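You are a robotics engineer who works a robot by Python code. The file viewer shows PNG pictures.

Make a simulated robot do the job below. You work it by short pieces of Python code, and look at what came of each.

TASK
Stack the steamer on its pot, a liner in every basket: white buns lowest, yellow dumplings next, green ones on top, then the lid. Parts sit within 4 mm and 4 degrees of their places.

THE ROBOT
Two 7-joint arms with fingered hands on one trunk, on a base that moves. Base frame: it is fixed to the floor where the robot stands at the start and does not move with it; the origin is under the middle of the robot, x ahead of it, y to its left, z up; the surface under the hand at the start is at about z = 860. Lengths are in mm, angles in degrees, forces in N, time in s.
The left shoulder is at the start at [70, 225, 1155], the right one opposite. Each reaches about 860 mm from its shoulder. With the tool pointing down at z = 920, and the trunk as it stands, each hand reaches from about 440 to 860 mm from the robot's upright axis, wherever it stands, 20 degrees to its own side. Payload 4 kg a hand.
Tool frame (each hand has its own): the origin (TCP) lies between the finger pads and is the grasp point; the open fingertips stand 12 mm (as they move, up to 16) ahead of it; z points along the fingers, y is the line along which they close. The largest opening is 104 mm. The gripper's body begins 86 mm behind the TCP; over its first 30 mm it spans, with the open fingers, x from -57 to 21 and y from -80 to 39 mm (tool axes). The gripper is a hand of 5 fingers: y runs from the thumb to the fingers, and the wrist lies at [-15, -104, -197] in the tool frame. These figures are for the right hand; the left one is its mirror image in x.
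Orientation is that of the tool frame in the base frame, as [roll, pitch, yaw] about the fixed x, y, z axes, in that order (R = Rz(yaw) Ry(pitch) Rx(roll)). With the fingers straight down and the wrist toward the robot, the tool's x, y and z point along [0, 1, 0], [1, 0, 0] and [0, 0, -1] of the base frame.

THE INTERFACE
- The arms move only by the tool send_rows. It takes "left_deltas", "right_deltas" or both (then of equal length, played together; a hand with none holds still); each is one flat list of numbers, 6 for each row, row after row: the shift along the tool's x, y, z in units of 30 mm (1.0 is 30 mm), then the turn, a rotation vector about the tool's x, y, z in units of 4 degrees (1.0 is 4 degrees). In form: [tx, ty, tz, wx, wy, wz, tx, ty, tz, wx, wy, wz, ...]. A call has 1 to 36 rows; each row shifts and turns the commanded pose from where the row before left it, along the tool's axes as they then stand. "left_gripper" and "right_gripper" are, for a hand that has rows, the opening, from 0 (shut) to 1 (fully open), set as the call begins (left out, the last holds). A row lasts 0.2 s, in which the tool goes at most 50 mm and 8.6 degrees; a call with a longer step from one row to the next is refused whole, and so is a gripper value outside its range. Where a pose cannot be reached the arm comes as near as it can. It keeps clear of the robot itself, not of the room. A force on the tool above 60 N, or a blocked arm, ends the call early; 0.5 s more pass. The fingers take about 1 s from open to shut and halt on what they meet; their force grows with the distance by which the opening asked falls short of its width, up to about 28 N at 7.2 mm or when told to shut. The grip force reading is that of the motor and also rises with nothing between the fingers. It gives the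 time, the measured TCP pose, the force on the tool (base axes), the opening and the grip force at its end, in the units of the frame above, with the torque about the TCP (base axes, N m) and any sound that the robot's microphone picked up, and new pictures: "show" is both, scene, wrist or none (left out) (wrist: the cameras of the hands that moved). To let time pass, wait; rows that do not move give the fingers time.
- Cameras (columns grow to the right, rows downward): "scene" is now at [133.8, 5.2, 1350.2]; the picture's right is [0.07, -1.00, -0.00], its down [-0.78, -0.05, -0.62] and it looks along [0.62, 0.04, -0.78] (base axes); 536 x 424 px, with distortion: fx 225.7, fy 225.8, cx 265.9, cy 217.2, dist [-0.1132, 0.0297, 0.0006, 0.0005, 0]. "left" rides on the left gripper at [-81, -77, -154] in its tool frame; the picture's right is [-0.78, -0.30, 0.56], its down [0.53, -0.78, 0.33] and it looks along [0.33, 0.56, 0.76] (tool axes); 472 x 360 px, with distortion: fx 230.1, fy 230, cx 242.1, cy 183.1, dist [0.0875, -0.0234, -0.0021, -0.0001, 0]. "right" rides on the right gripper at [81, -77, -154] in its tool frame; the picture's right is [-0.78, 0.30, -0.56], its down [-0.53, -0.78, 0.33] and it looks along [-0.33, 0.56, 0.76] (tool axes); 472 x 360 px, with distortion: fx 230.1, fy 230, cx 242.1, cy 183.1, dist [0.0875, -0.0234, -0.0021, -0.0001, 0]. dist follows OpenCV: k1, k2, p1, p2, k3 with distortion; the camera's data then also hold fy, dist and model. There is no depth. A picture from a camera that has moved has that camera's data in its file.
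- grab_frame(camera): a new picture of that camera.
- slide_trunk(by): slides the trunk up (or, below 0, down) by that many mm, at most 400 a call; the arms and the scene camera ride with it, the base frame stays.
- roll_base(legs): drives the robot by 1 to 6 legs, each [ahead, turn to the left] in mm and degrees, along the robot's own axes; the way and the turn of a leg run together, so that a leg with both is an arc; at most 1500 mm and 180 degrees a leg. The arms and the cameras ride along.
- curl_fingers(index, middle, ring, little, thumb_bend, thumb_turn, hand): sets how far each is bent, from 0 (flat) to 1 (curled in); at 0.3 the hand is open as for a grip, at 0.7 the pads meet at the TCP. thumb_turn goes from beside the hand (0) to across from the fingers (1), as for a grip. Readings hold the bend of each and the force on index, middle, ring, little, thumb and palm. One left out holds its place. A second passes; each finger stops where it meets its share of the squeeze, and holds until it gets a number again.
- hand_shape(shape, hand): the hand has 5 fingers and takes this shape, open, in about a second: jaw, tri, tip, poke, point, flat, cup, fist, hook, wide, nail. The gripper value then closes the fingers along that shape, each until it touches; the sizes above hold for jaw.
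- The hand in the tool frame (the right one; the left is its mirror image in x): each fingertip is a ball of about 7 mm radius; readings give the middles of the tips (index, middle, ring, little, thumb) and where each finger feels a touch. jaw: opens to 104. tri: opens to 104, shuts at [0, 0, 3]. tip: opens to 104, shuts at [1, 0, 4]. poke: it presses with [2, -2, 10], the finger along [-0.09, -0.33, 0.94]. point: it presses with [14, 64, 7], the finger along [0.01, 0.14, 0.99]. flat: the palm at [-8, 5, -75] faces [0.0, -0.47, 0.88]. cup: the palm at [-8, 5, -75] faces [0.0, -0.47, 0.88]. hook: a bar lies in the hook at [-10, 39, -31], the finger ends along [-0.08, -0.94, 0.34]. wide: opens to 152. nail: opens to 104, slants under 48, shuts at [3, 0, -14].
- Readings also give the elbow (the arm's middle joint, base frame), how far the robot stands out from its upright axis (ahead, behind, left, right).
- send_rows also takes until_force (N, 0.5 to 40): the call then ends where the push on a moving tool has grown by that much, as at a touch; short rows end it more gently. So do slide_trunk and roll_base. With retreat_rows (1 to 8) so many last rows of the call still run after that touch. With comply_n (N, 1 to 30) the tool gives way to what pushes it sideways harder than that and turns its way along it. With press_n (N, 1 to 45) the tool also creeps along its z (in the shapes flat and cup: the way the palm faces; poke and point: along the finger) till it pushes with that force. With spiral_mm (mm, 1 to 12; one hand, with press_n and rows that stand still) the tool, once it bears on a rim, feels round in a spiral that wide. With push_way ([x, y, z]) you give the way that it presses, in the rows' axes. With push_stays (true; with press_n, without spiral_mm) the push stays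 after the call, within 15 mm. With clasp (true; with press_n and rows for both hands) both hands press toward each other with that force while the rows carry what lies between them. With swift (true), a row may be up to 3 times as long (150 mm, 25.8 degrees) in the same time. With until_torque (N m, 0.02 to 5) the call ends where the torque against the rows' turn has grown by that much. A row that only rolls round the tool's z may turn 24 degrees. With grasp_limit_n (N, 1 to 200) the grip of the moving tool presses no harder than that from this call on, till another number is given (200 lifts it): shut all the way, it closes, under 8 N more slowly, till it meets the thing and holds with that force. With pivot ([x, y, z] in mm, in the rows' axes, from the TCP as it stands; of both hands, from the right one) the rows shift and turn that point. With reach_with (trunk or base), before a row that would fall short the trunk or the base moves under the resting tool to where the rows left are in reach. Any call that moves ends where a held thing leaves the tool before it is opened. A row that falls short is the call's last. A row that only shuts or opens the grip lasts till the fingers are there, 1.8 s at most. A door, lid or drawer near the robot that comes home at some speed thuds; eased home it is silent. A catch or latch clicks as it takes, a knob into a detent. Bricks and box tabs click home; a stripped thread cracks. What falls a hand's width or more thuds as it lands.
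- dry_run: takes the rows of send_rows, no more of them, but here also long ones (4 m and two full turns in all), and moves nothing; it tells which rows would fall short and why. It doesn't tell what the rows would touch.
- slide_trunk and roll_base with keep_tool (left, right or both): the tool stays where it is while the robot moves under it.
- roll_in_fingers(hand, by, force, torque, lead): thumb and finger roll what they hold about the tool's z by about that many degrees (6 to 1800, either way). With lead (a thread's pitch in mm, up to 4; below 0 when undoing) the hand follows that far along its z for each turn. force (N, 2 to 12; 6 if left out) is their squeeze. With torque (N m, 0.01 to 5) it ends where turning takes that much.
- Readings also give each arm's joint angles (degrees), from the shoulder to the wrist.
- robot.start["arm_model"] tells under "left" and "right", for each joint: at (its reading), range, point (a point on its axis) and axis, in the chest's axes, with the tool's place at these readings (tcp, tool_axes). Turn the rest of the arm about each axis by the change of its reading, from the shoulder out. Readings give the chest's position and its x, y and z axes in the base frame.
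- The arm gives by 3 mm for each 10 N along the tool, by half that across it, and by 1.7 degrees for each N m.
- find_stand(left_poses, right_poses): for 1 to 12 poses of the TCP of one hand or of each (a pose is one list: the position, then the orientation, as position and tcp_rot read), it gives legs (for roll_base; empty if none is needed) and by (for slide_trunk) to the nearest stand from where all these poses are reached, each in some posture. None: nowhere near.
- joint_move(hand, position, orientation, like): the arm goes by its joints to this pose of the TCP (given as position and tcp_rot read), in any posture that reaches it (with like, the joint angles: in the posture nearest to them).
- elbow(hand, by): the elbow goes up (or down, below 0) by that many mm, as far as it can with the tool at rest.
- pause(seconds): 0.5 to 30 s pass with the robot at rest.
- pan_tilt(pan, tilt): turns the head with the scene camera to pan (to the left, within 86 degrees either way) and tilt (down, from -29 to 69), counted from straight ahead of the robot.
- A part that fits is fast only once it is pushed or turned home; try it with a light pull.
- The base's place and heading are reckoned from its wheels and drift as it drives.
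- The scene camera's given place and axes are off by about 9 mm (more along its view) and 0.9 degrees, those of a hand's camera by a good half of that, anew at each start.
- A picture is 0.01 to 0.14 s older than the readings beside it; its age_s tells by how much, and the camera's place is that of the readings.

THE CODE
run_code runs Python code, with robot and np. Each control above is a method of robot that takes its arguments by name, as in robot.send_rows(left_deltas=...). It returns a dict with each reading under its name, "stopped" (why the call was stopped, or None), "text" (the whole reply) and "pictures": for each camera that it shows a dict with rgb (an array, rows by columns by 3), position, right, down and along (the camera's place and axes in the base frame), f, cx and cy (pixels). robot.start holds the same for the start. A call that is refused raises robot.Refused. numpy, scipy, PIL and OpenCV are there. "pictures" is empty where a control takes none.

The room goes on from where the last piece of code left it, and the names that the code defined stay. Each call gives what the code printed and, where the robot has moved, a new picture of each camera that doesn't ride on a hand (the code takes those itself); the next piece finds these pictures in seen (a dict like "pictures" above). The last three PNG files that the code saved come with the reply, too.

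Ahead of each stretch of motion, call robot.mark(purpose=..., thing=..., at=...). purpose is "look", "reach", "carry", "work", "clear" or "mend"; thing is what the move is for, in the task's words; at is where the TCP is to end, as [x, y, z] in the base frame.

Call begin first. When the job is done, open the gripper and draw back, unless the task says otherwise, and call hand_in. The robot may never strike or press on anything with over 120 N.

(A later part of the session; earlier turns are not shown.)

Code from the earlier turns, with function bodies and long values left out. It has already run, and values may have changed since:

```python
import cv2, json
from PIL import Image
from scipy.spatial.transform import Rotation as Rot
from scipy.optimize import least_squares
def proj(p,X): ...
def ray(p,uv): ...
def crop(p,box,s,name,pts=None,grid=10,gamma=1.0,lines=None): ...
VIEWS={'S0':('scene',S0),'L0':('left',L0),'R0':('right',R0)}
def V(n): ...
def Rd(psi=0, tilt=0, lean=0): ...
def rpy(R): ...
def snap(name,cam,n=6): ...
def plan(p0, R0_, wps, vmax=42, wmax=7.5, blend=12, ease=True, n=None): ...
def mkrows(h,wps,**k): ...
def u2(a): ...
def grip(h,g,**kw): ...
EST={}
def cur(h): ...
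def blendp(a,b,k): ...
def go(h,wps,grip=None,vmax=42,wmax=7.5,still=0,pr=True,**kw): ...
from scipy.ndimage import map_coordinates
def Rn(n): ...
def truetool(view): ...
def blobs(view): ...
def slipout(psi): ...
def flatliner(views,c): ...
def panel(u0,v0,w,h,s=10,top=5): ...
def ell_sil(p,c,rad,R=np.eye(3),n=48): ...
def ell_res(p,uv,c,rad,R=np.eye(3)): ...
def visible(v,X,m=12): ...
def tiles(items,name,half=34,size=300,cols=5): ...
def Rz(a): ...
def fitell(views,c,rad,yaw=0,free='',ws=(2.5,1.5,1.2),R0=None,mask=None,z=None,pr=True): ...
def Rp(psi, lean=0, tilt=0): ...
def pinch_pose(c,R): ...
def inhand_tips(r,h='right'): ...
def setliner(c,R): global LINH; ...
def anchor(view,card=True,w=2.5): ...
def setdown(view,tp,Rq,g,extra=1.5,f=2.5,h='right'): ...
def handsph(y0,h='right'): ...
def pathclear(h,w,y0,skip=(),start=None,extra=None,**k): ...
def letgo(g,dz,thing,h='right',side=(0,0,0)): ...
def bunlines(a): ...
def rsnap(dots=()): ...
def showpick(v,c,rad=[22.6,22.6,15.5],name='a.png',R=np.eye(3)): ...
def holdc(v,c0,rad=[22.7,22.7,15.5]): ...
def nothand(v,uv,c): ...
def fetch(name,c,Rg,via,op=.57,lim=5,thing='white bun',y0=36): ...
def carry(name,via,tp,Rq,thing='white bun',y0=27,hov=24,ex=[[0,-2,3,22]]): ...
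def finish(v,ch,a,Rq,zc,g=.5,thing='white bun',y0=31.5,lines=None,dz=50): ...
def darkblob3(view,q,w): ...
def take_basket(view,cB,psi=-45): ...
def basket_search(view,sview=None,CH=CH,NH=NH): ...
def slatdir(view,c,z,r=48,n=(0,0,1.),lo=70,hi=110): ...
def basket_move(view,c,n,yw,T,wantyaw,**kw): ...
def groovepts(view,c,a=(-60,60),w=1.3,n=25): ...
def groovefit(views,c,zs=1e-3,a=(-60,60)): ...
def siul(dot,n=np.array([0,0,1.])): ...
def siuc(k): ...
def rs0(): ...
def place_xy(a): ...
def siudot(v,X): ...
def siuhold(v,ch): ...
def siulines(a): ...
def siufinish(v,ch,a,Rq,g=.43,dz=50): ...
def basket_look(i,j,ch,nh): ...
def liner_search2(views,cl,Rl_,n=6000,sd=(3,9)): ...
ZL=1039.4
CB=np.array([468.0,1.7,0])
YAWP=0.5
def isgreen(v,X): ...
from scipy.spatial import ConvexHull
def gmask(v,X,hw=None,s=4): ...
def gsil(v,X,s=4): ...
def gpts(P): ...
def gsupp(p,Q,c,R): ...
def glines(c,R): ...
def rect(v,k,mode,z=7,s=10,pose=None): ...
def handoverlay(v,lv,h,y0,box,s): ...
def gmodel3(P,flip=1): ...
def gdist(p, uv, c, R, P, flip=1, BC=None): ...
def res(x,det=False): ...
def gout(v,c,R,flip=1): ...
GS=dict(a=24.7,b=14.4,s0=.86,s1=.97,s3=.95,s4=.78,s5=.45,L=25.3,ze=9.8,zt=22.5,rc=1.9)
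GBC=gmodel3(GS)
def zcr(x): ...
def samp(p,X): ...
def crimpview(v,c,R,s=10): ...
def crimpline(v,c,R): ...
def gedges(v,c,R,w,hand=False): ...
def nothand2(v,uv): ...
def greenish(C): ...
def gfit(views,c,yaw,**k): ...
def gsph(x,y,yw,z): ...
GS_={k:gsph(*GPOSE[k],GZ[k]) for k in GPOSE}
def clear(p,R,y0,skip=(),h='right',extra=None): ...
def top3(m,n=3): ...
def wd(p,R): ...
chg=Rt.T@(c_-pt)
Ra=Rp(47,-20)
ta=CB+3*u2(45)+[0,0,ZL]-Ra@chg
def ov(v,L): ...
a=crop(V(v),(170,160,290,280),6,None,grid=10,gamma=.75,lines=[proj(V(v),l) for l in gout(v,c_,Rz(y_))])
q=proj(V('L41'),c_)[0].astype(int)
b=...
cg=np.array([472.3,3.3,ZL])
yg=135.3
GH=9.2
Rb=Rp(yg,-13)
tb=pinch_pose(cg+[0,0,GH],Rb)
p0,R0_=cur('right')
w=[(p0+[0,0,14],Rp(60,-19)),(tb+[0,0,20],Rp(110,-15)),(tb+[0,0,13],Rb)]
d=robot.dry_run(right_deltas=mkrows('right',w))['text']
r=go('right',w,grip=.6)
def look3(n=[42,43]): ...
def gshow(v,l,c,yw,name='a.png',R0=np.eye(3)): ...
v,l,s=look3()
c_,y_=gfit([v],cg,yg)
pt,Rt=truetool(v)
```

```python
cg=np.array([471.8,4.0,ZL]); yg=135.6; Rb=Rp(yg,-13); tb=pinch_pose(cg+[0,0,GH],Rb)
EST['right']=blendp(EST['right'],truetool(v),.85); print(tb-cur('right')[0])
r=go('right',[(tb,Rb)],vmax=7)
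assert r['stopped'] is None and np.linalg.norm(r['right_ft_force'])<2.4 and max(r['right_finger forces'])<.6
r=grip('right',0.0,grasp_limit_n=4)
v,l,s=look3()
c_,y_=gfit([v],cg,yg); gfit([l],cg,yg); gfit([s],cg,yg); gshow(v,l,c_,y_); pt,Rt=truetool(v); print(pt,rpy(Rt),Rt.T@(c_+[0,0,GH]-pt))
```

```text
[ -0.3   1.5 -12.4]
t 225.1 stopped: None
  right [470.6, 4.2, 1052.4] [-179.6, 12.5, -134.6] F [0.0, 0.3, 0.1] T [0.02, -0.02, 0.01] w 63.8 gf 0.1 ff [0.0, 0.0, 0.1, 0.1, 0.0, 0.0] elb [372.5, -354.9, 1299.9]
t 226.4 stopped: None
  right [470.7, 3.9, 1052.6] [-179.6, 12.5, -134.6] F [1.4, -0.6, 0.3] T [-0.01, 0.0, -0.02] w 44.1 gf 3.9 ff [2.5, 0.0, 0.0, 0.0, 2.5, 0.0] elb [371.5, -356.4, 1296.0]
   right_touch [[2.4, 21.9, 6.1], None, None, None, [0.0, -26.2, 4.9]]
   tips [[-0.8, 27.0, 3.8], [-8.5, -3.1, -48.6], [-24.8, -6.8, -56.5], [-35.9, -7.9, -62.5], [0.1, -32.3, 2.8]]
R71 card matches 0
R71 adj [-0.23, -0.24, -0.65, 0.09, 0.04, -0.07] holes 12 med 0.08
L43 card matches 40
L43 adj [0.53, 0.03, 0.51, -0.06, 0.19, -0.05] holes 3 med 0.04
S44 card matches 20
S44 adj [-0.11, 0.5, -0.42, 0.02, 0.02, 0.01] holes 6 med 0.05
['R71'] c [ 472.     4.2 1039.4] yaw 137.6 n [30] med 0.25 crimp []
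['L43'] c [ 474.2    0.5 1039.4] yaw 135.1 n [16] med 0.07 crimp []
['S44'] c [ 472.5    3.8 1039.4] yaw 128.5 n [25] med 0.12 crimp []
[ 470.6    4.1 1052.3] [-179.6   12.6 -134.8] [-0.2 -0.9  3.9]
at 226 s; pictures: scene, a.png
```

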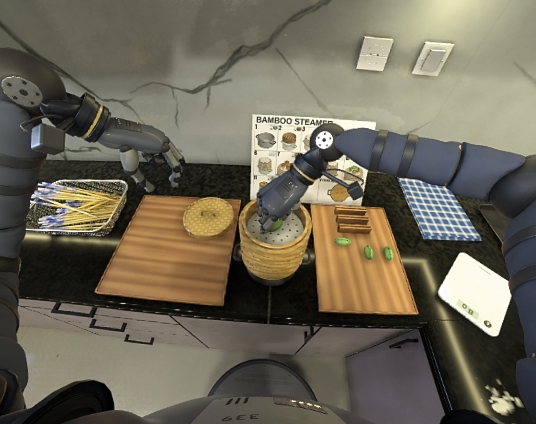

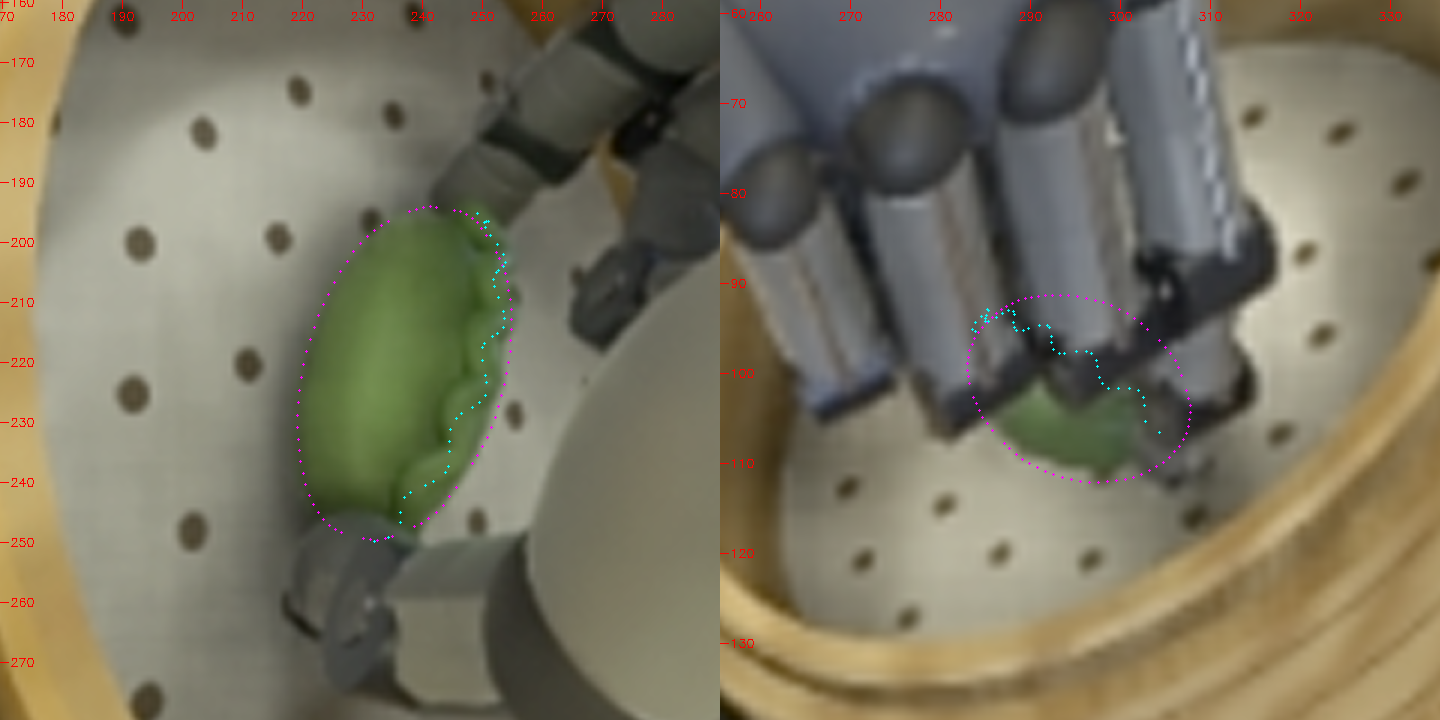

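```python
SETS=[('g0',np.array([343.3,25.8,860.5]),-4.9,['R13','R12','R41','L6','L19','R11','R9','L1','R64','L23']),
      ('gb',np.array([472.2,3.2,ZL]),135.5,['R69','L41','R70']),
      ('g1',np.array([550.3,-223.5,868.3]),85.4,['R33','R2','R32','R1','R51','L29','L6']),
      ('g2',np.array([513.8,-303.6,868.3]),0.9,['R47','R2','R1','R0','L4','L32','L6']),
      ('g3',np.array([513.8,-369.4,868.3]),0.8,['R1','R0','L4','L32'])]
ZR=np.array([0,2.5,6,10,14,18.]); t72=np.linspace(0,2*np.pi,72,endpoint=False)
def body(ax,by): return np.concatenate([np.c_[a*np.cos(t72),b*np.sin(t72),z+0*t72] for a,b,z in zip(ax,by,ZR)])
A0=24.7*np.array([.86,.97,1,.96,.82,.55]); B0=14.4*np.array([.86,.97,1,.96,.82,.55]); xs=np.r_[A0,B0,np.concatenate([np.r_[c,y] for _,c,y,_ in SETS])]
D2=np.diff(np.eye(6),2,axis=0)
for it in range(3):
    GBC=(body(xs[:6],xs[6:12]),GBC[1]); ob=[]
    for i,(k,c,y,vs) in enumerate(SETS):
        q=xs[12+4*i:16+4*i]
        for v_ in vs:
            uv=gedges(v_,q[:3],Rz(q[3]),2.5 if it==0 else 2,False)
            if len(uv)>12:
                d=uv-proj(V(v_),q[:3]+[0,0,8])[0]; ob.append((i,V(v_),uv,v_))
    def f(x,det=False):
        B=body(x[:6],x[6:12]); out=[]
        for i,p,uv,v_ in ob:
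            q=x[12+4*i:16+4*i]; H_=ConvexHull(proj(p,q[:3]+B@Rz(q[3]).T)).equations; D=uv@H_[:,:2].T+H_[:,2]; r_=D.max(1); A=np.c_[H_[D.argmax(1),:2],np.ones(len(uv))]
            wv=np.array([.7,.7,1.5]); o_=np.linalg.solve(A.T@A+np.diag(wv**2),A.T@np.clip(r_,-2,2)); out+=[r_-A@o_,o_*wv*.6]
            if det: print(v_,np.round(o_,1),round(float(np.median(np.abs(r_-A@o_))),2),end='; ')
        return np.concatenate(out+[(x[:12]-np.r_[A0,B0])*.1,D2@(x[:6]-A0)*.25,D2@(x[6:12]-B0)*.4,[(x[14+4*i]-SETS[i][1][2])*1. for i in range(len(SETS))]])
    xs=least_squares(f,xs,loss='cauchy',f_scale=.3,max_nfev=20,diff_step=1e-5).x
f(xs,True); print('\n',xs[:6],xs[6:12],xs[12:].reshape(-1,4)); GBC=(body(xs[:6],xs[6:12]),GBC[1])
def gout(v,c,R,flip=1):
    B,Cc=GBC; X=c+B@R.T; q=proj(V(v),X); return [X[ConvexHull(q).vertices],(c+Cc@R.T)[::2]]
for i,(k,c,y,vs) in enumerate(SETS[:2]):
    for v_ in vs: gfit([v_],xs[12+4*i:15+4*i],xs[15+4*i])
c_,y_=gfit(['R71'],cg,yg); print(Rt.T@(c_+[0,0,GH]-pt)); gshow('R71','L43',c_,y_)
```

```text
R13 [-0.2 -1.7  0.2] 0.08; R12 [ 0.5 -0.1  0.3] 0.09; R41 [0.9 0.  0.3] 0.1; L6 [ 0.9 -0.   0.4] 0.06; L19 [ 0.3 -0.2  0.4] 0.06; R11 [-0.7  0.1  0.4] 0.2; R9 [ 0.5 -0.8  0.1] 0.1; L1 [-0.1 -0.3  0.2] 0.16; R64 [ 0.8 -0.1  0.2] 0.12; L23 [-0.  -0.2  0.1] 0.11; R69 [ 0.7  0.4 -0.3] 0.23; L41 [ 0.  -0.7 -0.1] 0.13; R70 [ 0.6 -1.  -0.3] 0.21; R33 [-0.1  0.2 -0.2] 0.09; R2 [-0.1 -0.  -0.1] 0.1; R32 [-0.3  0.2 -0.2] 0.09; R1 [-0.1  0.3 -0.1] 0.09; R51 [ 0.7 -0.5 -0.3] 0.17; L29 [-0.1 -0.2 -0.1] 0.03; L6 [-0.3 -0.7 -0.2] 0.11; R47 [ 0.3  0.4 -0. ] 0.13; R2 [-0.4  0.   0. ] 0.11; R1 [-0.3  0.3 -0. ] 0.1; R0 [-0.2  0.2 -0.1] 0.06; L4 [ 0.  -0.1 -0.1] 0.16; L32 [ 0.1 -0.2 -0.1] 0.09; R1 [-0.   0.2  0.1] 0.13; R0 [-0.4 -0.1 -0. ] 0.07; L4 [-0.2 -0.3 -0.2] 0.16; L32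 [-0.2 -0.3 -0.1] 0.16; 
 [19.3 24.  24.8 23.4 19.5 12.5] [12.1 14.  14.6 13.8 11.6  7.6] [[ 343.3   25.9  860.6   -5.7]
 [ 472.1    4.1 1039.6  136. ]
 [ 550.5 -223.7  868.4   85.2]
 [ 514.  -303.8  869.7    0.4]
 [ 514.4 -370.5  868.3   -0.6]]
['R13'] c [343.6  27.3 860.6] yaw -5.6 n [53] med 0.03 crimp []
['R12'] c [343.8  25.8 860.6] yaw -5.4 n [54] med 0.03 crimp []
['R41'] c [344.1  25.5 860.6] yaw -5.1 n [54] med 0.15 crimp []
['L6'] c [342.7  25.7 860.6] yaw -5.7 n [53] med 0.06 crimp []
['L19'] c [343.2  25.7 860.6] yaw -5.6 n [54] med 0.06 crimp []
['R11'] c [341.6  25.3 860.6] yaw -9.3 n [29] med 0.21 crimp []
['R9'] c [343.6  27.2 860.6] yaw -8.4 n [29] med 0.06 crimp []
['L1'] c [343.3  25.6 860.6] yaw -4.4 n [31] med 0.16 crimp []
['R64'] c [344.   26.3 860.6] yaw -6.7 n [47] med 0.15 crimp []
['L23'] c [343.1  25.6 860.6] yaw -3.8 n [44] med 0.04 crimp []
['R69'] c [ 472.8    3.6 1039.6] yaw 135.7 n [43] med 0.13 crimp []
['L41'] c [ 472.     2.8 1039.6] yaw 134.9 n [55] med 0.12 crimp []
['R70'] c [ 471.3    5.2 1039.6] yaw 136.0 n [31] med 0.14 crimp []
['R71'] c [ 472.7    3.5 1039.4] yaw 138.8 n [28] med 0.21 crimp []
[-0.2 -1.8  3.9]
at 226 s; pictures: a.png
```

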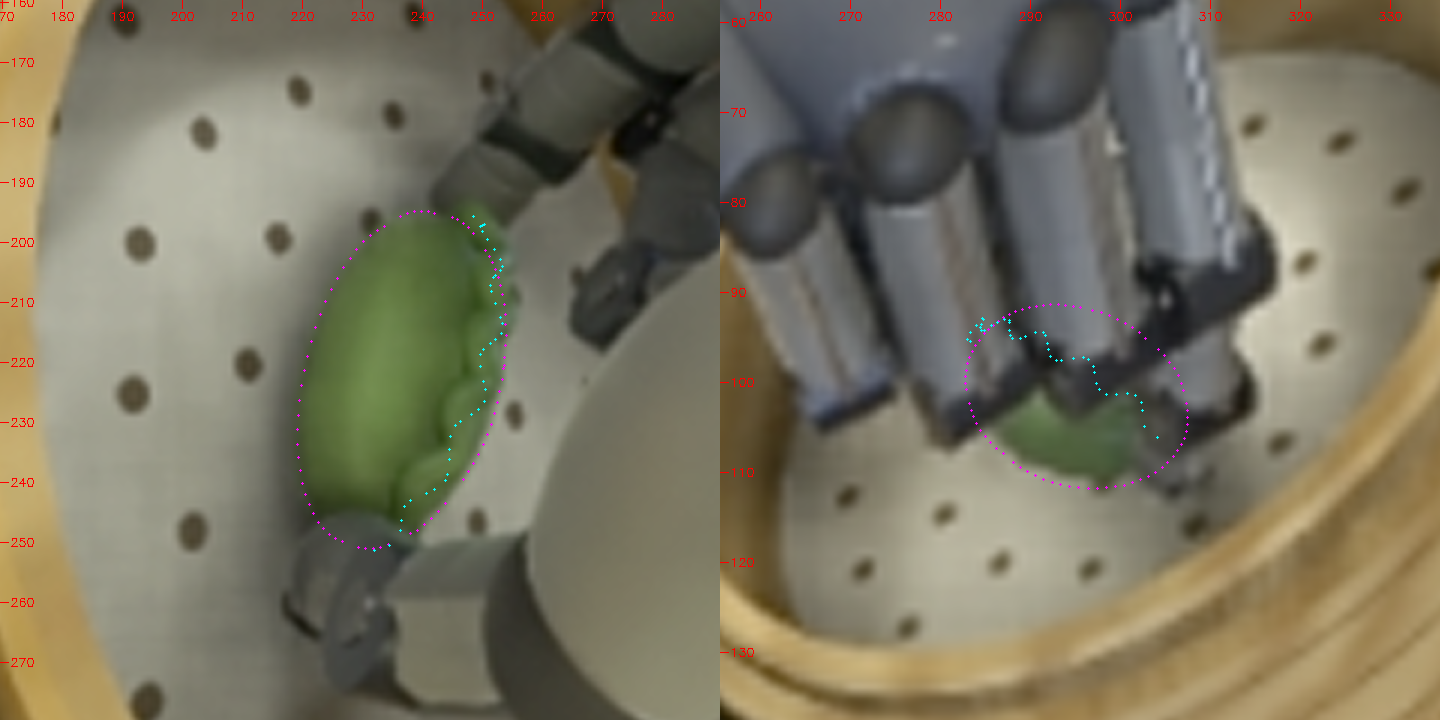

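```python
def gfeat(v):
    im=VIEWS[v][1]['rgb'].astype(np.float32); g=np.log(im[...,1]+8)
    gr=cv2.GaussianBlur((im[...,1]-im[...,0]+.5*(im[...,1]-im[...,2]))/(im[...,1]+10),(0,0),.8)
    return gr,cv2.GaussianBlur(g,(0,0),.7)-cv2.GaussianBlur(g,(0,0),2.2)
def gref(v,c,R,xmax=20.5):
    p=V(v); q=proj(p,c+GBC[0]@R.T); x0,y0=np.floor(q.min(0)-4); x1,y1=np.ceil(q.max(0)+5); uv=np.stack(np.meshgrid(np.arange(x0,x1),np.arange(y0,y1)),-1).reshape(-1,2)
    d,_=gdist(p,uv,c,R,GS,BC=GBC); keep=(d<2.5)&nothand2(v,uv); uv,d=uv[keep],d[keep]
    rad=np.array([26,14.6,16.5]); o=(R.T@(p['position']-c)-[0,0,6.5])/rad; D=(ray(p,uv)@R)/rad; a=(D*D).sum(1); b=D@o; t=(-b-np.sqrt(np.clip(b*b-a*(o@o-1),0,None)))/a
    M=(o+D*t[:,None])*rad+[0,0,6.5]; k=np.abs(M[:,0])<xmax; M,uv,d=M[k],uv[k].astype(int),d[k]; gr,hp=gfeat(v)
    return dict(M=M,gr=gr[uv[:,1],uv[:,0]],hp=hp[uv[:,1],uv[:,0]],edge=d>-2.5,inn=d<-1.5)
def gtrack(ref,v,c,yw,free=(),R0=None,pr=True):
    p=V(v); gr,hp=gfeat(v); M=ref['M']; pv=np.array([0,0,9.])
    def pose(x): R=Rz(x[3])@Rot.from_rotvec(np.radians([x[4],x[5],0])).as_matrix(); return x[:3]+pv-R@pv,R
    x=np.r_[c,yw,0,0]; ok=nothand2(v,proj(p,c+M@Rz(yw).T)); e=ref['edge']&ok; i=ref['inn']&ok
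    def f(x):
        c_,R=pose(x); q=proj(p,c_+M@R.T); a=map_coordinates(gr,[q[e,1],q[e,0]],order=1); b=map_coordinates(hp,[q[i,1],q[i,0]],order=1)
        nz=lambda a:(a-a.mean())/a.std()
        return np.r_[nz(a)-nz(ref['gr'][e]),.6*(nz(b)-nz(ref['hp'][i])),(x[2]-c[2])*(.5 if 'z' in free else 50),x[4]*(.1 if 'roll' in free else 20),x[5]*(.3 if 'pitch' in free else 20)]
    best=None
    for dy in (-4,0,4):
        o=least_squares(f,x+[0,0,0,dy,0,0],loss='soft_l1',f_scale=.3,diff_step=None,x_scale=[1,1,1,2,4,2],jac=lambda x:np.stack([(f(x+h_)-f(x-h_))/2/h_.sum() for h_ in np.diag([.15,.15,.15,.3,.6,.3])],1))
        if best is None or o.cost<best.cost: best=o
    x=best.x
    if pr: print(v,'track',x[:3],'yaw',round(x[3],1),'roll,pitch',x[4:],'rms',round(float(np.sqrt((best.fun**2).mean())),2))
    return x[:3],x[3],x[4],x[5]
REFm=gref('R70',np.array([471.5,4.7,ZL]),Rz(135.6))
gtrack(REFm,'R70',np.array([472,4,ZL]),134); c_,y_,_,_=gtrack(REFm,'R71',cg,yg); gtrack(REFm,'R71',cg,yg,free=('roll',)); print(Rt.T@(c_+[0,0,GH]-pt))
```

```text
R70 track [ 471.5    4.7 1039.4] yaw 135.6 roll,pitch [-0.  0.] rms 0.0
R71 track [ 472.2    3.4 1039.4] yaw 136.4 roll,pitch [ 0. -0.] rms 0.33
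R71 track [ 472.2    3.4 1039.4] yaw 136.4 roll,pitch [ 0.8 -0. ] rms 0.33
[ 0.2 -1.6  3.8]
at 226 s; pictures: none, as the robot has not moved
```

```python
def gtarget(v,c,yw,a,R0=None):
    pt,Rt=truetool(v); want=a+90+YAWP; dy=(want-yw+90)%180-90; D=Rz(dy)
    return place_xy(a)+[0,0,ZL]+D@(pt-c),D@Rt
tp,tR=gtarget(v,c_,y_,45); print(tp,rpy(tR),top3(clear(tp,tR,33,('g0',))))
EST['right']=blendp(EST['right'],truetool(v),.85); p0,R0_=cur('right'); chg=Rt.T@(c_-pt); yh=y_-rpy(Rt)[2]
robot.mark(purpose='carry',thing='green dumpling',at=tp.tolist())
r=go('right',[(p0+[0,0,7],tR,7),(tp+[0,0,7],tR)],vmax=14); print(r['right_fingertips'])
v,l,s=look3(); pt,Rt=truetool(v); c0=pt+Rt@chg; print('expected',c0,(yh+rpy(Rt)[2])%360)
c_,y_,ro,pi=gtrack(REFm,v,c0,(yh+rpy(Rt)[2])%360,free=('roll',)); gtrack(REFm,v,c0,y_); gtrack(REFm,v,c0,y_,free=('roll','z','pitch')); gshow(v,l,c_,y_)
```

```text
[ 493.5   30.  1052.3] [-179.6   12.6 -135.7] [('stack', 6.0), ('handle', 119.5), ('g1', 257.1)]
t 227.8 stopped: stopped in row 5 (right hand): the held thing left the tool; the commanded pose is now the measured one
  right [485.8, 20.7, 1057.6] [-179.5, 12.6, -135.2] F [0.0, -0.1, 0.6] T [0.01, -0.03, -0.03] w 21.1 gf 0.1 ff [0.1, 0.0, 0.1, 0.1, 0.1, 0.0] elb [379.6, -340.0, 1297.3]
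[[1.3, 16.3, 3.1], [-9.4, -3.9, -48.1], [-24.6, -6.8, -55.3], [-37.5, -7.4, -61.7], [1.0, -20.7, 3.3]]
R72 card matches 0
R72 adj [-0.94, 0.68, -0.67, -0.03, 0.18, -0.06] holes 27 med 0.09
L44 card matches 40
L44 adj [0.44, 0.41, -0.5, -0.1, 0.12, -0.02] holes 3 med 0.05
S45 card matches 15
S45 adj [0.14, 0.45, -0.31, 0.02, 0.02, 0.01] holes 5 med 0.07
expected [ 486.1   19.2 1046. ] 135.87702769379032
R72 track [ 484.5   13.2 1046. ] yaw 151.8 roll,pitch [7.4 0. ] rms 1.08
R72 track [ 484.6   17.8 1046. ] yaw 167.6 roll,pitch [0. 0.] rms 1.07
R72 track [ 484.7   -4.1 1062. ] yaw 148.1 roll,pitch [17.5 18.3] rms 1.06
at 229 s; pictures: scene, a.png
```

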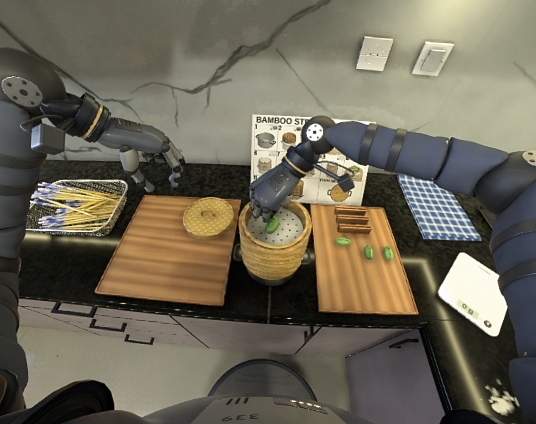

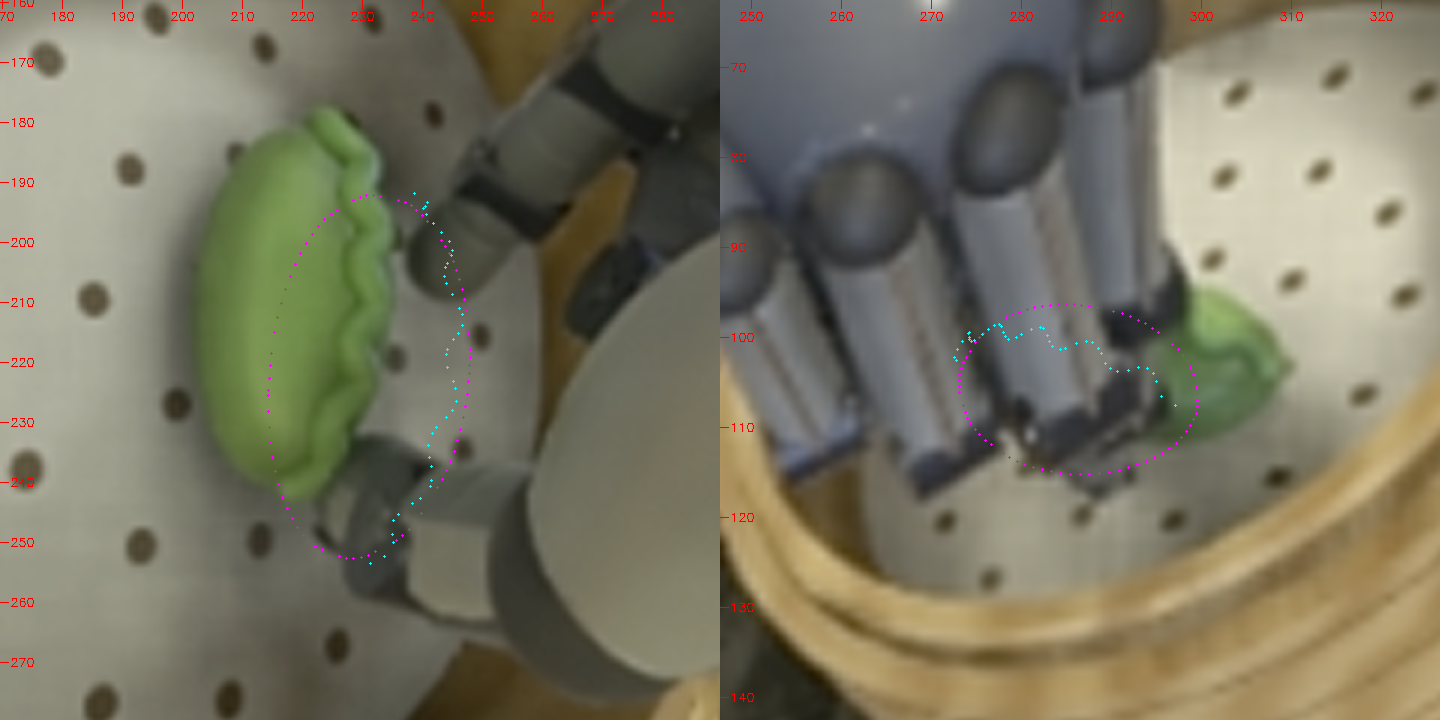

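```python
best=None
for x_ in np.arange(466,484,3.):
    for y_ in np.arange(-2,18,3.):
        for yw in (140,150,160):
            n_=len(gedges(v,np.array([x_,y_,ZL]),Rz(yw),2.5,True))
            if best is None or n_>best[0]: best=(n_,x_,y_,yw)
print(best); cg,yg=gfit([v],np.array([best[1],best[2],ZL]),best[3]); gfit([s],cg,yg); gshow(v,l,cg,yg)
GS_['g0']=gsph(*cg[:2],yg,ZL); pt,Rt=truetool(v); print(top3(clear(pt,Rt,17.5)))
PIV=12.5
def gplace(a,tau,lean,rad=37.9,gh=10.3,lift=2.0,chc=np.array([0,-1.7,3.4])):
    # pose that holds the dumpling rolled outer side up by tau, so that it rocks down onto radius rad
    a_=a+YAWP; psi=a_%180; sg=1 if a_%360<180 else -1; R=Rd(psi,sg*tau,lean); t=np.radians(tau)
    pc=CB+(rad-PIV+PIV*np.cos(t)-gh*np.sin(t))*u2(a_)+[0,0,ZL+lift+PIV*np.sin(t)+gh*np.cos(t)]
    return pc-R@chc,R
for a in (45,135,225,315):
    for b in (45,135,225,315):
        if b!=a: GS_['p%d'%b]=gsph(*place_xy(b)[:2],b+90.5,ZL)
    for tau in (18,22,25):
        for ln in (0,10):
            p_,R_=gplace(a,tau,ln); S_=handsph(21.3); X=p_+S_[:,:3]@R_.T
            print(a,tau,ln,top3(clear(p_,R_,21.3,('g0',)),2),'tip over liner',round((X[:,2]-S_[:,3]).min()-ZL,1),'wd',round(wd(p_,R_)))
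    for b in (45,135,225,315): GS_.pop('p%d'%b,None)
```

```text
(34, 469.0, 13.0, 140)
['R72'] c [ 473.2    8.9 1039.4] yaw 158.1 n [32] med 0.12 crimp []
['S45'] c [ 470.6    7.8 1039.4] yaw 154.6 n [52] med 0.11 crimp []
[('g0', -4.6), ('stack', 23.8), ('handle', 132.3)]
45 18 0 [('stack', 1.9), ('p225', 14.0)] tip over liner 1.4 wd 352
45 18 10 [('stack', 1.9), ('p315', 14.1)] tip over liner 1.4 wd 370
45 22 0 [('stack', 5.3), ('p225', 10.4)] tip over liner 0.5 wd 344
45 22 10 [('stack', 5.2), ('p225', 10.8)] tip over liner 0.5 wd 363
45 25 0 [('stack', 7.6), ('p225', 7.8)] tip over liner -0.1 wd 339
45 25 10 [('stack', 7.6), ('p225', 8.2)] tip over liner -0.2 wd 358
135 18 0 [('stack', 1.9), ('p315', 14.0)] tip over liner 1.4 wd 524
135 18 10 [('stack', 1.9), ('p45', 14.1)] tip over liner 1.4 wd 555
135 22 0 [('stack', 5.3), ('p315', 10.4)] tip over liner 0.5 wd 532
135 22 10 [('stack', 5.2), ('p315', 10.8)] tip over liner 0.5 wd 561
135 25 0 [('stack', 7.6), ('p315', 7.8)] tip over liner -0.1 wd 537
135 25 10 [('stack', 7.6), ('p315', 8.2)] tip over liner -0.2 wd 566
225 18 0 [('stack', 6.0), ('p45', 12.4)] tip over liner 1.0 wd 397
225 18 10 [('stack', 5.7), ('p315', 7.4)] tip over liner 1.0 wd 409
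225 22 0 [('stack', 9.0), ('p45', 9.2)] tip over liner 0.1 wd 412
225 22 10 [('p315', 5.8), ('stack', 8.9)] tip over liner 0.1 wd 423
225 25 0 [('p45', 6.9), ('stack', 10.6)] tip over liner -0.6 wd 424
225 25 10 [('p315', 4.7), ('p45', 6.9)] tip over liner -0.6 wd 435
315 18 0 [('stack', 6.0), ('p135', 12.4)] tip over liner 1.0 wd 495
315 18 10 [('stack', 5.7), ('p45', 7.4)] tip over liner 1.0 wd 528
315 22 0 [('stack', 9.0), ('p135', 9.2)] tip over liner 0.1 wd 489
315 22 10 [('p45', 5.8), ('stack', 8.9)] tip over liner 0.1 wd 522
315 25 0 [('p135', 6.9), ('stack', 10.6)] tip over liner -0.6 wd 485
315 25 10 [('p45', 4.7), ('p135', 6.9)] tip over liner -0.6 wd 518
at 229 s; pictures: a.png
```

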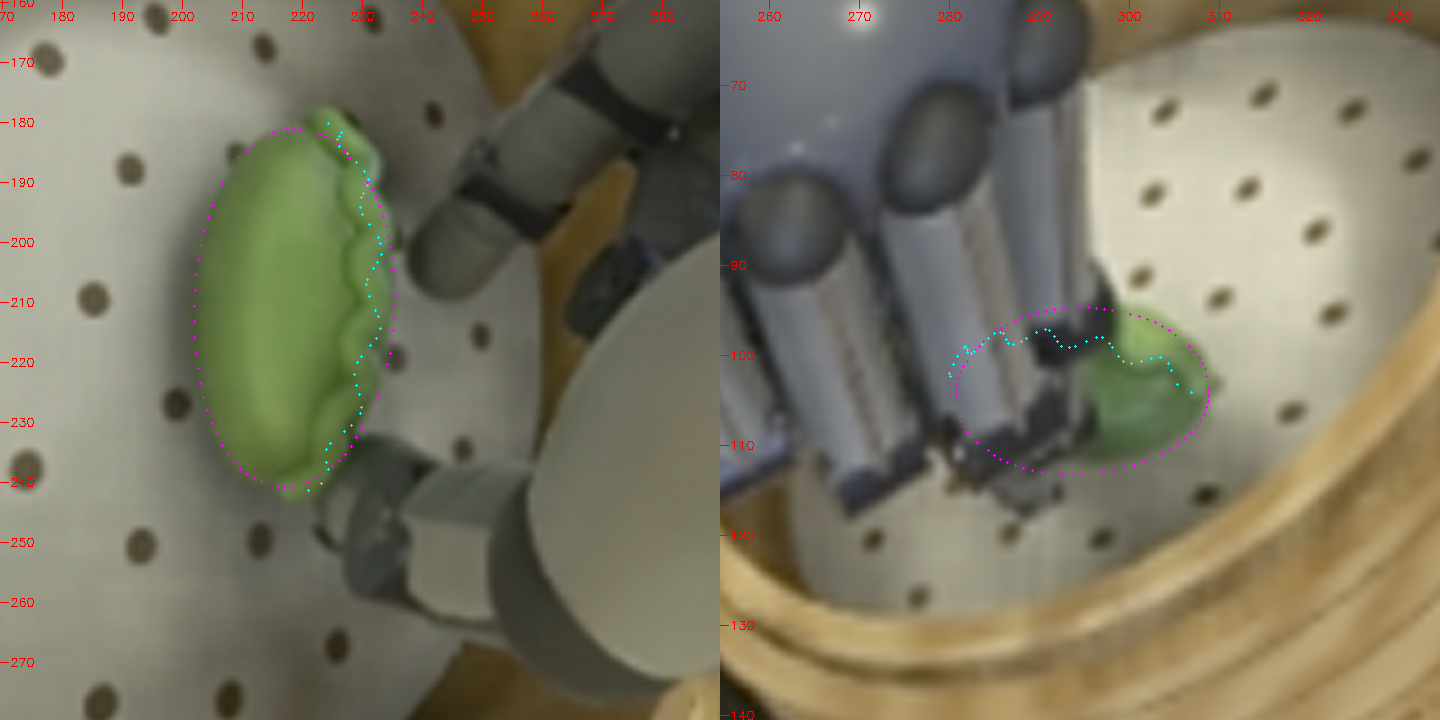

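```python
EST['right']=truetool(v); p0,R0_=cur('right'); GH=10.2; TIPC=np.array([0,-1.3,3.4])
cg=np.array([472.3,8.5,ZL]); yg=157.; GS_['g0']=gsph(*cg[:2],yg,ZL)
Rg=Rd(yg-90,0,4); g=pinch_pose(cg+[0,0,GH],Rg)
w=[(p0+[2,2,20],R0_,12),(g+[2,2,28],Rd(100,0,-4)),(g+[0,0,19],Rg)]
pathclear('right',w,27); d=robot.dry_run(right_deltas=mkrows('right',w))['text']; assert 'every row is in reach' in d
print([round(clear(*q,27)['g0'],1) for q in plan(p0,R0_,w)])
robot.mark(purpose='mend',thing='green dumpling',at=g.tolist())
r=go('right',w,grip=.39); print(r['right_fingertips'])
v,l,s=look3()
c_,y_=gfit([v],cg,yg); gfit([l],c_,y_); gfit([s],c_,y_); gshow(v,l,c_,y_); pt,Rt=truetool(v); print(pt,rpy(Rt),Rt.T@(c_+[0,0,GH+19]-pt))
```

```text
13 rows; nearest [('g0', (1.7, 0)), ('stack', (18.6, 12)), ('handle', (131.2, 0)), ('g1', (259.9, 0))]
[3.5, 11.7, 14.1, 12.1, 11.3, 11.5, 12.9, 13.6, 13.1, 12.5, 11.7, 11.1, 10.9]
t 231.6 stopped: None
  right [474.2, 11.7, 1070.8] [-179.6, -4.2, 157.1] F [0.8, 0.4, -0.1] T [-0.02, 0.0, -0.02] w 37.6 gf 0.0 ff [0.1, 0.0, 0.0, 0.1, 0.0, 0.0] elb [351.5, -344.1, 1414.6]
[[-0.1, 27.1, 4.0], [-9.3, -3.9, -46.2], [-24.6, -6.8, -55.3], [-37.5, -7.4, -61.7], [-0.3, -28.1, 3.1]]
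R73 card matches 3
R73 adj [0.3, -0.11, -1.04, 0.12, 0.07, -0.02] holes 22 med 0.07
L45 card matches 40
L45 adj [0.55, 0.14, -0.21, -0.04, 0.13, 0.01] holes 3 med 0.04
S46 card matches 21
S46 adj [0.03, 0.35, -0.33, 0.0, 0.03, -0.04] holes 7 med 0.06
['R73'] c [ 470.8    8.3 1039.4] yaw 157.6 n [39] med 0.12 crimp []
['L45'] c [ 470.7    7.  1039.4] yaw 155.6 n [46] med 0.16 crimp []
['S46'] c [ 471.5    7.5 1039.4] yaw 158.4 n [53] med 0.16 crimp []
[ 473.6   11.5 1071. ] [-179.5   -4.2  157.1] [ 1.2 -4.   2.5]
at 232 s; pictures: scene, a.png
```

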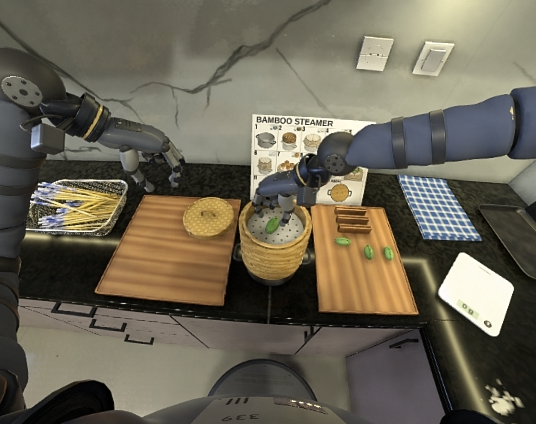

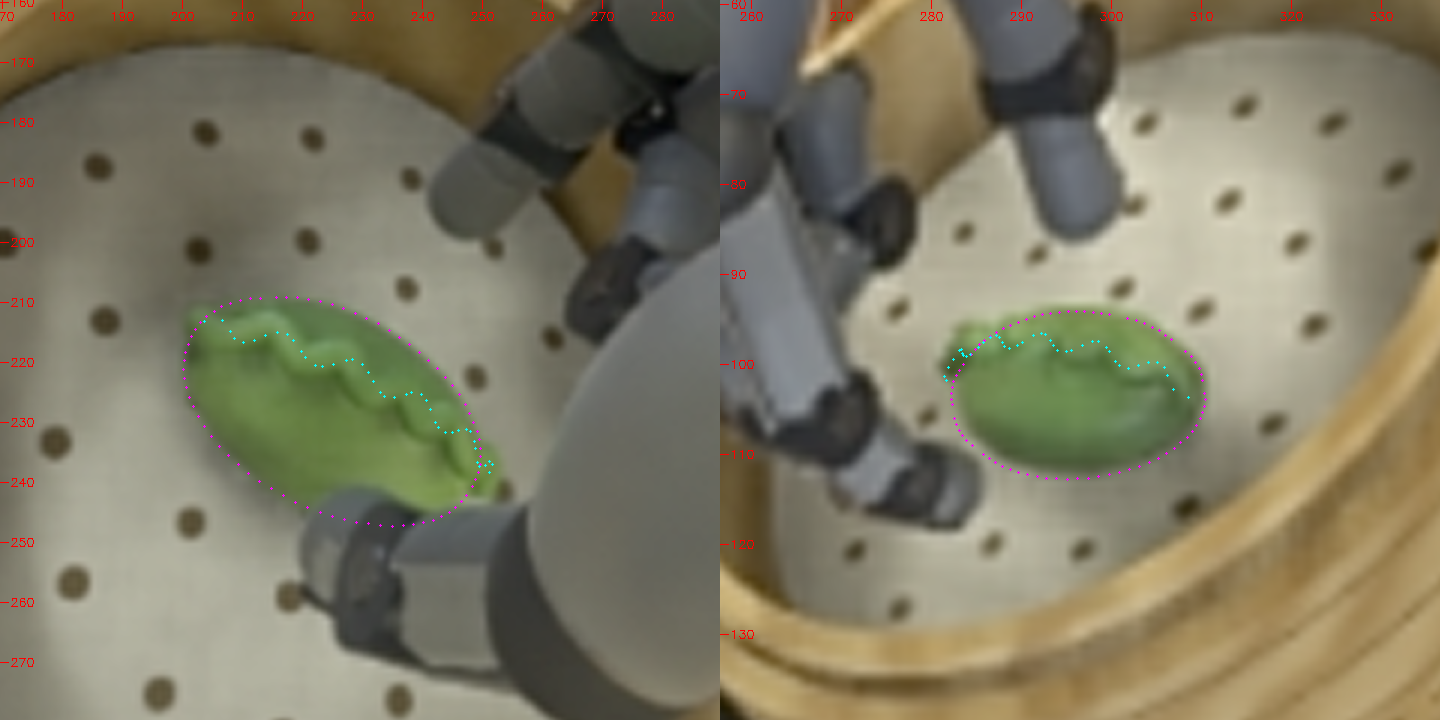

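```python
cg=np.array([470.9,8.0,ZL]); yg=157.3; Rg=Rd(yg-90,0,4); g=pinch_pose(cg+[0,0,GH],Rg)
REF=gref(v,np.r_[c_[:2],ZL],Rz(yg),xmax=26)
EST['right']=blendp(EST['right'],truetool(v),.85); p0,_=cur('right'); print(g-p0)
tq=gplace(45,21,4); print(robot.dry_run(right_deltas=mkrows('right',[(g,Rg),(g+[0,0,12],Rg),tq]))['text'][:200])
r=go('right',[(np.r_[g[:2],p0[2]-8],Rg),(g,Rg)],vmax=9)
assert r['stopped'] is None and np.linalg.norm(r['right_ft_force'])<2.4 and max(r['right_finger forces'])<.6
r=grip('right',0.0,grasp_limit_n=5)
v,l,s=look3()
c_,y_,ro,pi=gtrack(REF,v,cg,yg); gtrack(REF,v,cg,yg,free=('roll','pitch')); gfit([v],cg,yg); gfit([l],cg,yg); gfit([s],cg,yg); gshow(v,l,c_,y_); pt,Rt=truetool(v); print(pt,rpy(Rt),Rt.T@(c_+[0,0,GH]-pt))
```

```text
[ -2.   -2.2 -18.1]
every row is in reach
right fingertips at the last pose, as now bent (base frame): [[511.0, 45.0, 1066.0], [487.0, 3.0, 1102.0], [495.0, -13.0, 1108.0], [502.0, -23.0, 1112.0], [475.0, 8.0, 1047.0]]
t 232.7 stopped: None
  right [471.8, 10.4, 1053.1] [179.7, -3.9, 157.4] F [-0.5, -0.1, -0.5] T [0.0, -0.03, 0.0] w 37.6 gf 0.1 ff [0.0, 0.0, 0.0, 0.0, 0.0, 0.0] elb [351.5, -341.2, 1410.0]
t 234.0 stopped: None
  right [471.9, 10.4, 1053.4] [179.6, -3.8, 157.5] F [0.1, -0.4, 1.5] T [0.01, -0.01, 0.0] w 20.8 gf 4.9 ff [5.9, 0.1, 0.0, 0.0, 5.8, 0.0] elb [351.1, -344.6, 1410.1]
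   right_touch [[1.0, 15.2, 6.2], None, None, None, [1.1, -13.5, 4.5]]
   tips [[0.0, 19.4, 4.0], [-8.7, -3.8, -51.4], [-25.3, -7.0, -59.4], [-36.1, -7.4, -64.3], [0.4, -17.7, 2.7]]
R74 card matches 2
R74 adj [0.19, -0.35, -0.78, 0.19, 0.04, -0.04] holes 21 med 0.07
L46 card matches 39
L46 adj [0.55, -0.06, -0.13, -0.06, 0.13, -0.0] holes 3 med 0.04
S47 card matches 27
S47 adj [0.19, 0.41, -0.16, 0.02, 0.01, -0.03] holes 5 med 0.05
R74 track [ 471.3   11.3 1039.4] yaw 158.0 roll,pitch [ 0. -0.] rms 0.42
R74 track [ 470.9   11.6 1039.4] yaw 159.8 roll,pitch [-0.2 -2.6] rms 0.39
['R74'] c [ 471.5   11.2 1039.4] yaw 156.7 n [31] med 0.2 crimp []
['L46'] c [ 470.9    9.4 1039.4] yaw 153.9 n [39] med 0.17 crimp []
['S47'] c [ 472.3   10.3 1039.4] yaw 158.3 n [45] med 0.14 crimp []
[ 472.5    9.2 1053.3] [179.7  -3.8 157.3] [1.6 1.4 3.9]
at 234 s; pictures: scene, a.png
```

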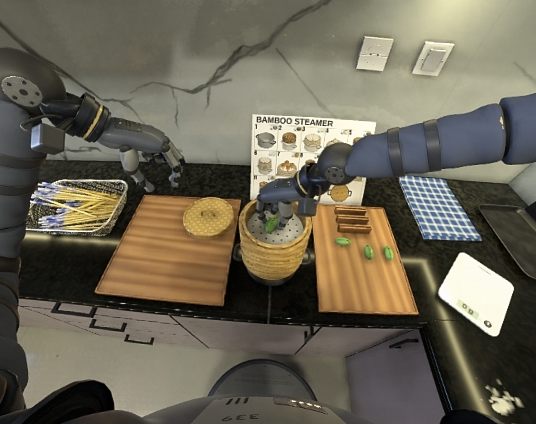

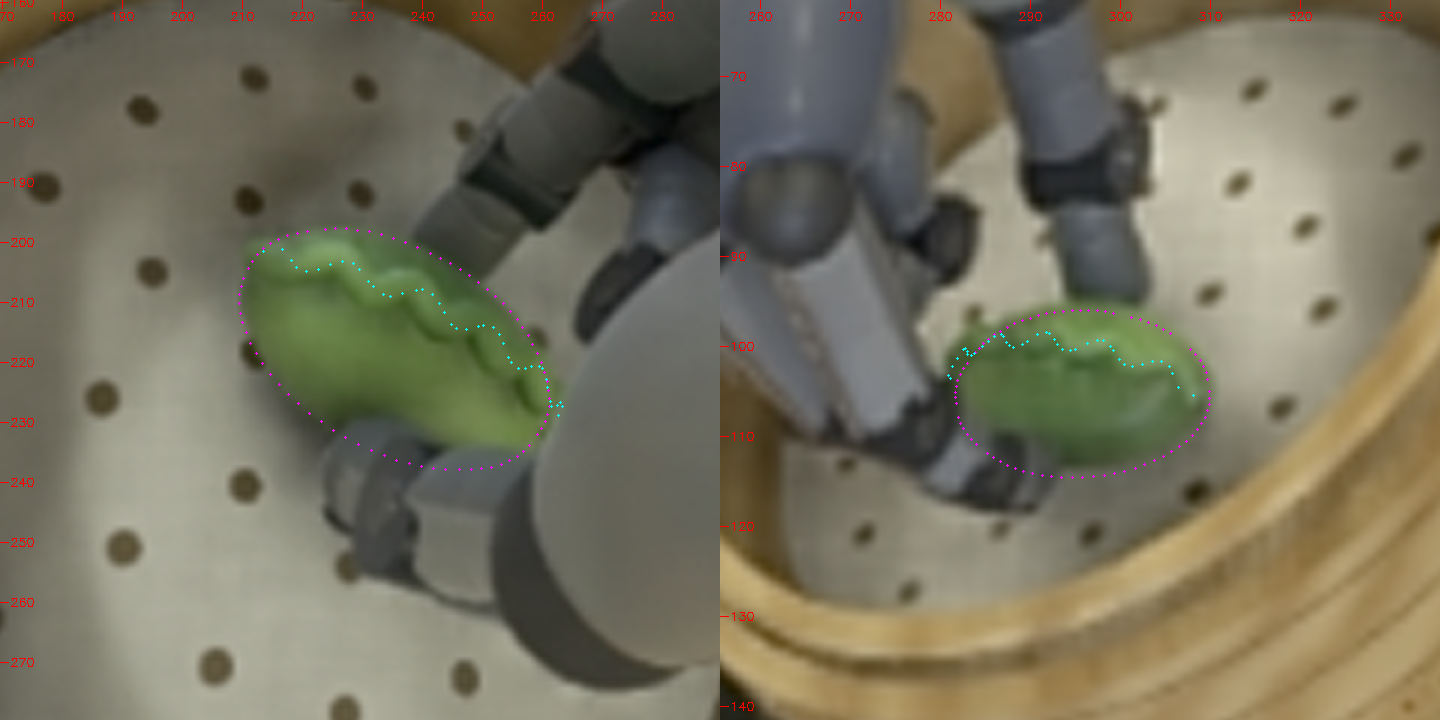

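```python
def gtarget2(pt,Rt,c,yw,a,tau,rad=38.0,lift=2.0,gh=10.3):
    a_=a+YAWP; dy=(a_+90-yw+90)%180-90; t=np.radians(tau); D=Rot.from_rotvec(-t*u2(a_+90)).as_matrix()@Rz(dy)
    pc=CB+(rad-PIV+PIV*np.cos(t)-gh*np.sin(t))*u2(a_)+[0,0,ZL+lift+PIV*np.sin(t)+gh*np.cos(t)]
    return pc+D@(pt-c-[0,0,gh]),D@Rt
def tipgap(p_,R_,y0=21.3): S_=handsph(y0); return round(((p_+S_[:,:3]@R_.T)[:,2]-S_[:,3]).min()-ZL,1)
cg=np.array([471.4,10.9,ZL]); yg=157.6; chg=Rt.T@(cg-pt); Rgh=Rt.T@Rz(yg); GS_.pop('g0',None)
REFH=gref(v,cg,Rz(yg),xmax=26)
tp,tR=gtarget2(pt,Rt,cg,yg,45,21); print(tp,rpy(tR),top3(clear(tp,tR,21.3)),tipgap(tp,tR))
EST['right']=blendp(EST['right'],(pt,Rt),.85); p0,R0_=cur('right')
w=[(p0+[0,0,9],R0_,8),(tp-2*u2(45)+[0,0,7],tR)]
pathclear('right',w,19,vmax=12,wmax=5)
robot.mark(purpose='carry',thing='green dumpling',at=tp.tolist())
r=go('right',w,vmax=12,wmax=5); print(r['right_fingertips'])
va=v; v,l,s=look3(); pt,Rt=truetool(v); print(pt,rpy(Rt))
c0=pt+Rt@chg; Rw=Rt@Rgh
a=crop(V(va),(190,170,290,270),7,None,grid=10,gamma=.75); b=crop(V(v),(190,170,290,270),7,None,grid=10,gamma=.75,lines=[proj(V(v),q) for q in gout(v,c0,Rw)])
Image.fromarray(np.hstack([a,b])).save('a.png')
q=proj(V(l),c0)[0].astype(int); crop(V(l),(q[0]-45,q[1]-50,q[0]+45,q[1]+35),9,'b.png',grid=10,gamma=.75,lines=[proj(V(l),q) for q in gout(l,c0,Rw)]);
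```

```text
[ 491.    22.7 1058.5] [158.6  -3.7 136.5] [('stack', 6.8), ('handle', 135.3), ('g1', 266.1)] -0.2
9 rows; nearest [('stack', (12.3, 8)), ('handle', (130.3, 0)), ('g1', (258.8, 0)), ('card', (278.8, 0))]
t 236.4 stopped: None
  right [490.0, 21.6, 1064.2] [158.6, -3.7, 136.8] F [0.2, 0.1, -0.8] T [0.02, 0.01, -0.01] w 17.5 gf 4.4 ff [5.5, 0.0, 0.0, 0.1, 5.6, 0.0] elb [338.9, -415.1, 1284.9]
   right_touch [[1.0, 13.7, 6.2], None, None, None, [-0.3, -12.9, 5.3]]
[[0.5, 19.3, 5.4], [-8.6, -3.3, -56.7], [-25.1, -6.0, -63.8], [-36.9, -6.9, -68.9], [0.4, -17.7, 2.7]]
R75 card matches 0
R75 adj [0.79, -0.24, -0.8, 0.13, 0.13, -0.0] holes 24 med 0.08
L47 card matches 40
L47 adj [0.63, -0.26, -0.23, -0.05, 0.13, -0.02] holes 6 med 0.04
S48 card matches 49
S48 adj [0.53, 0.56, -0.14, 0.03, 0.0, -0.06] holes 7 med 0.06
[ 489.5   21.  1066.1] [158.6  -3.6 136.7]
at 236 s; pictures: scene, a.png, b.png
```

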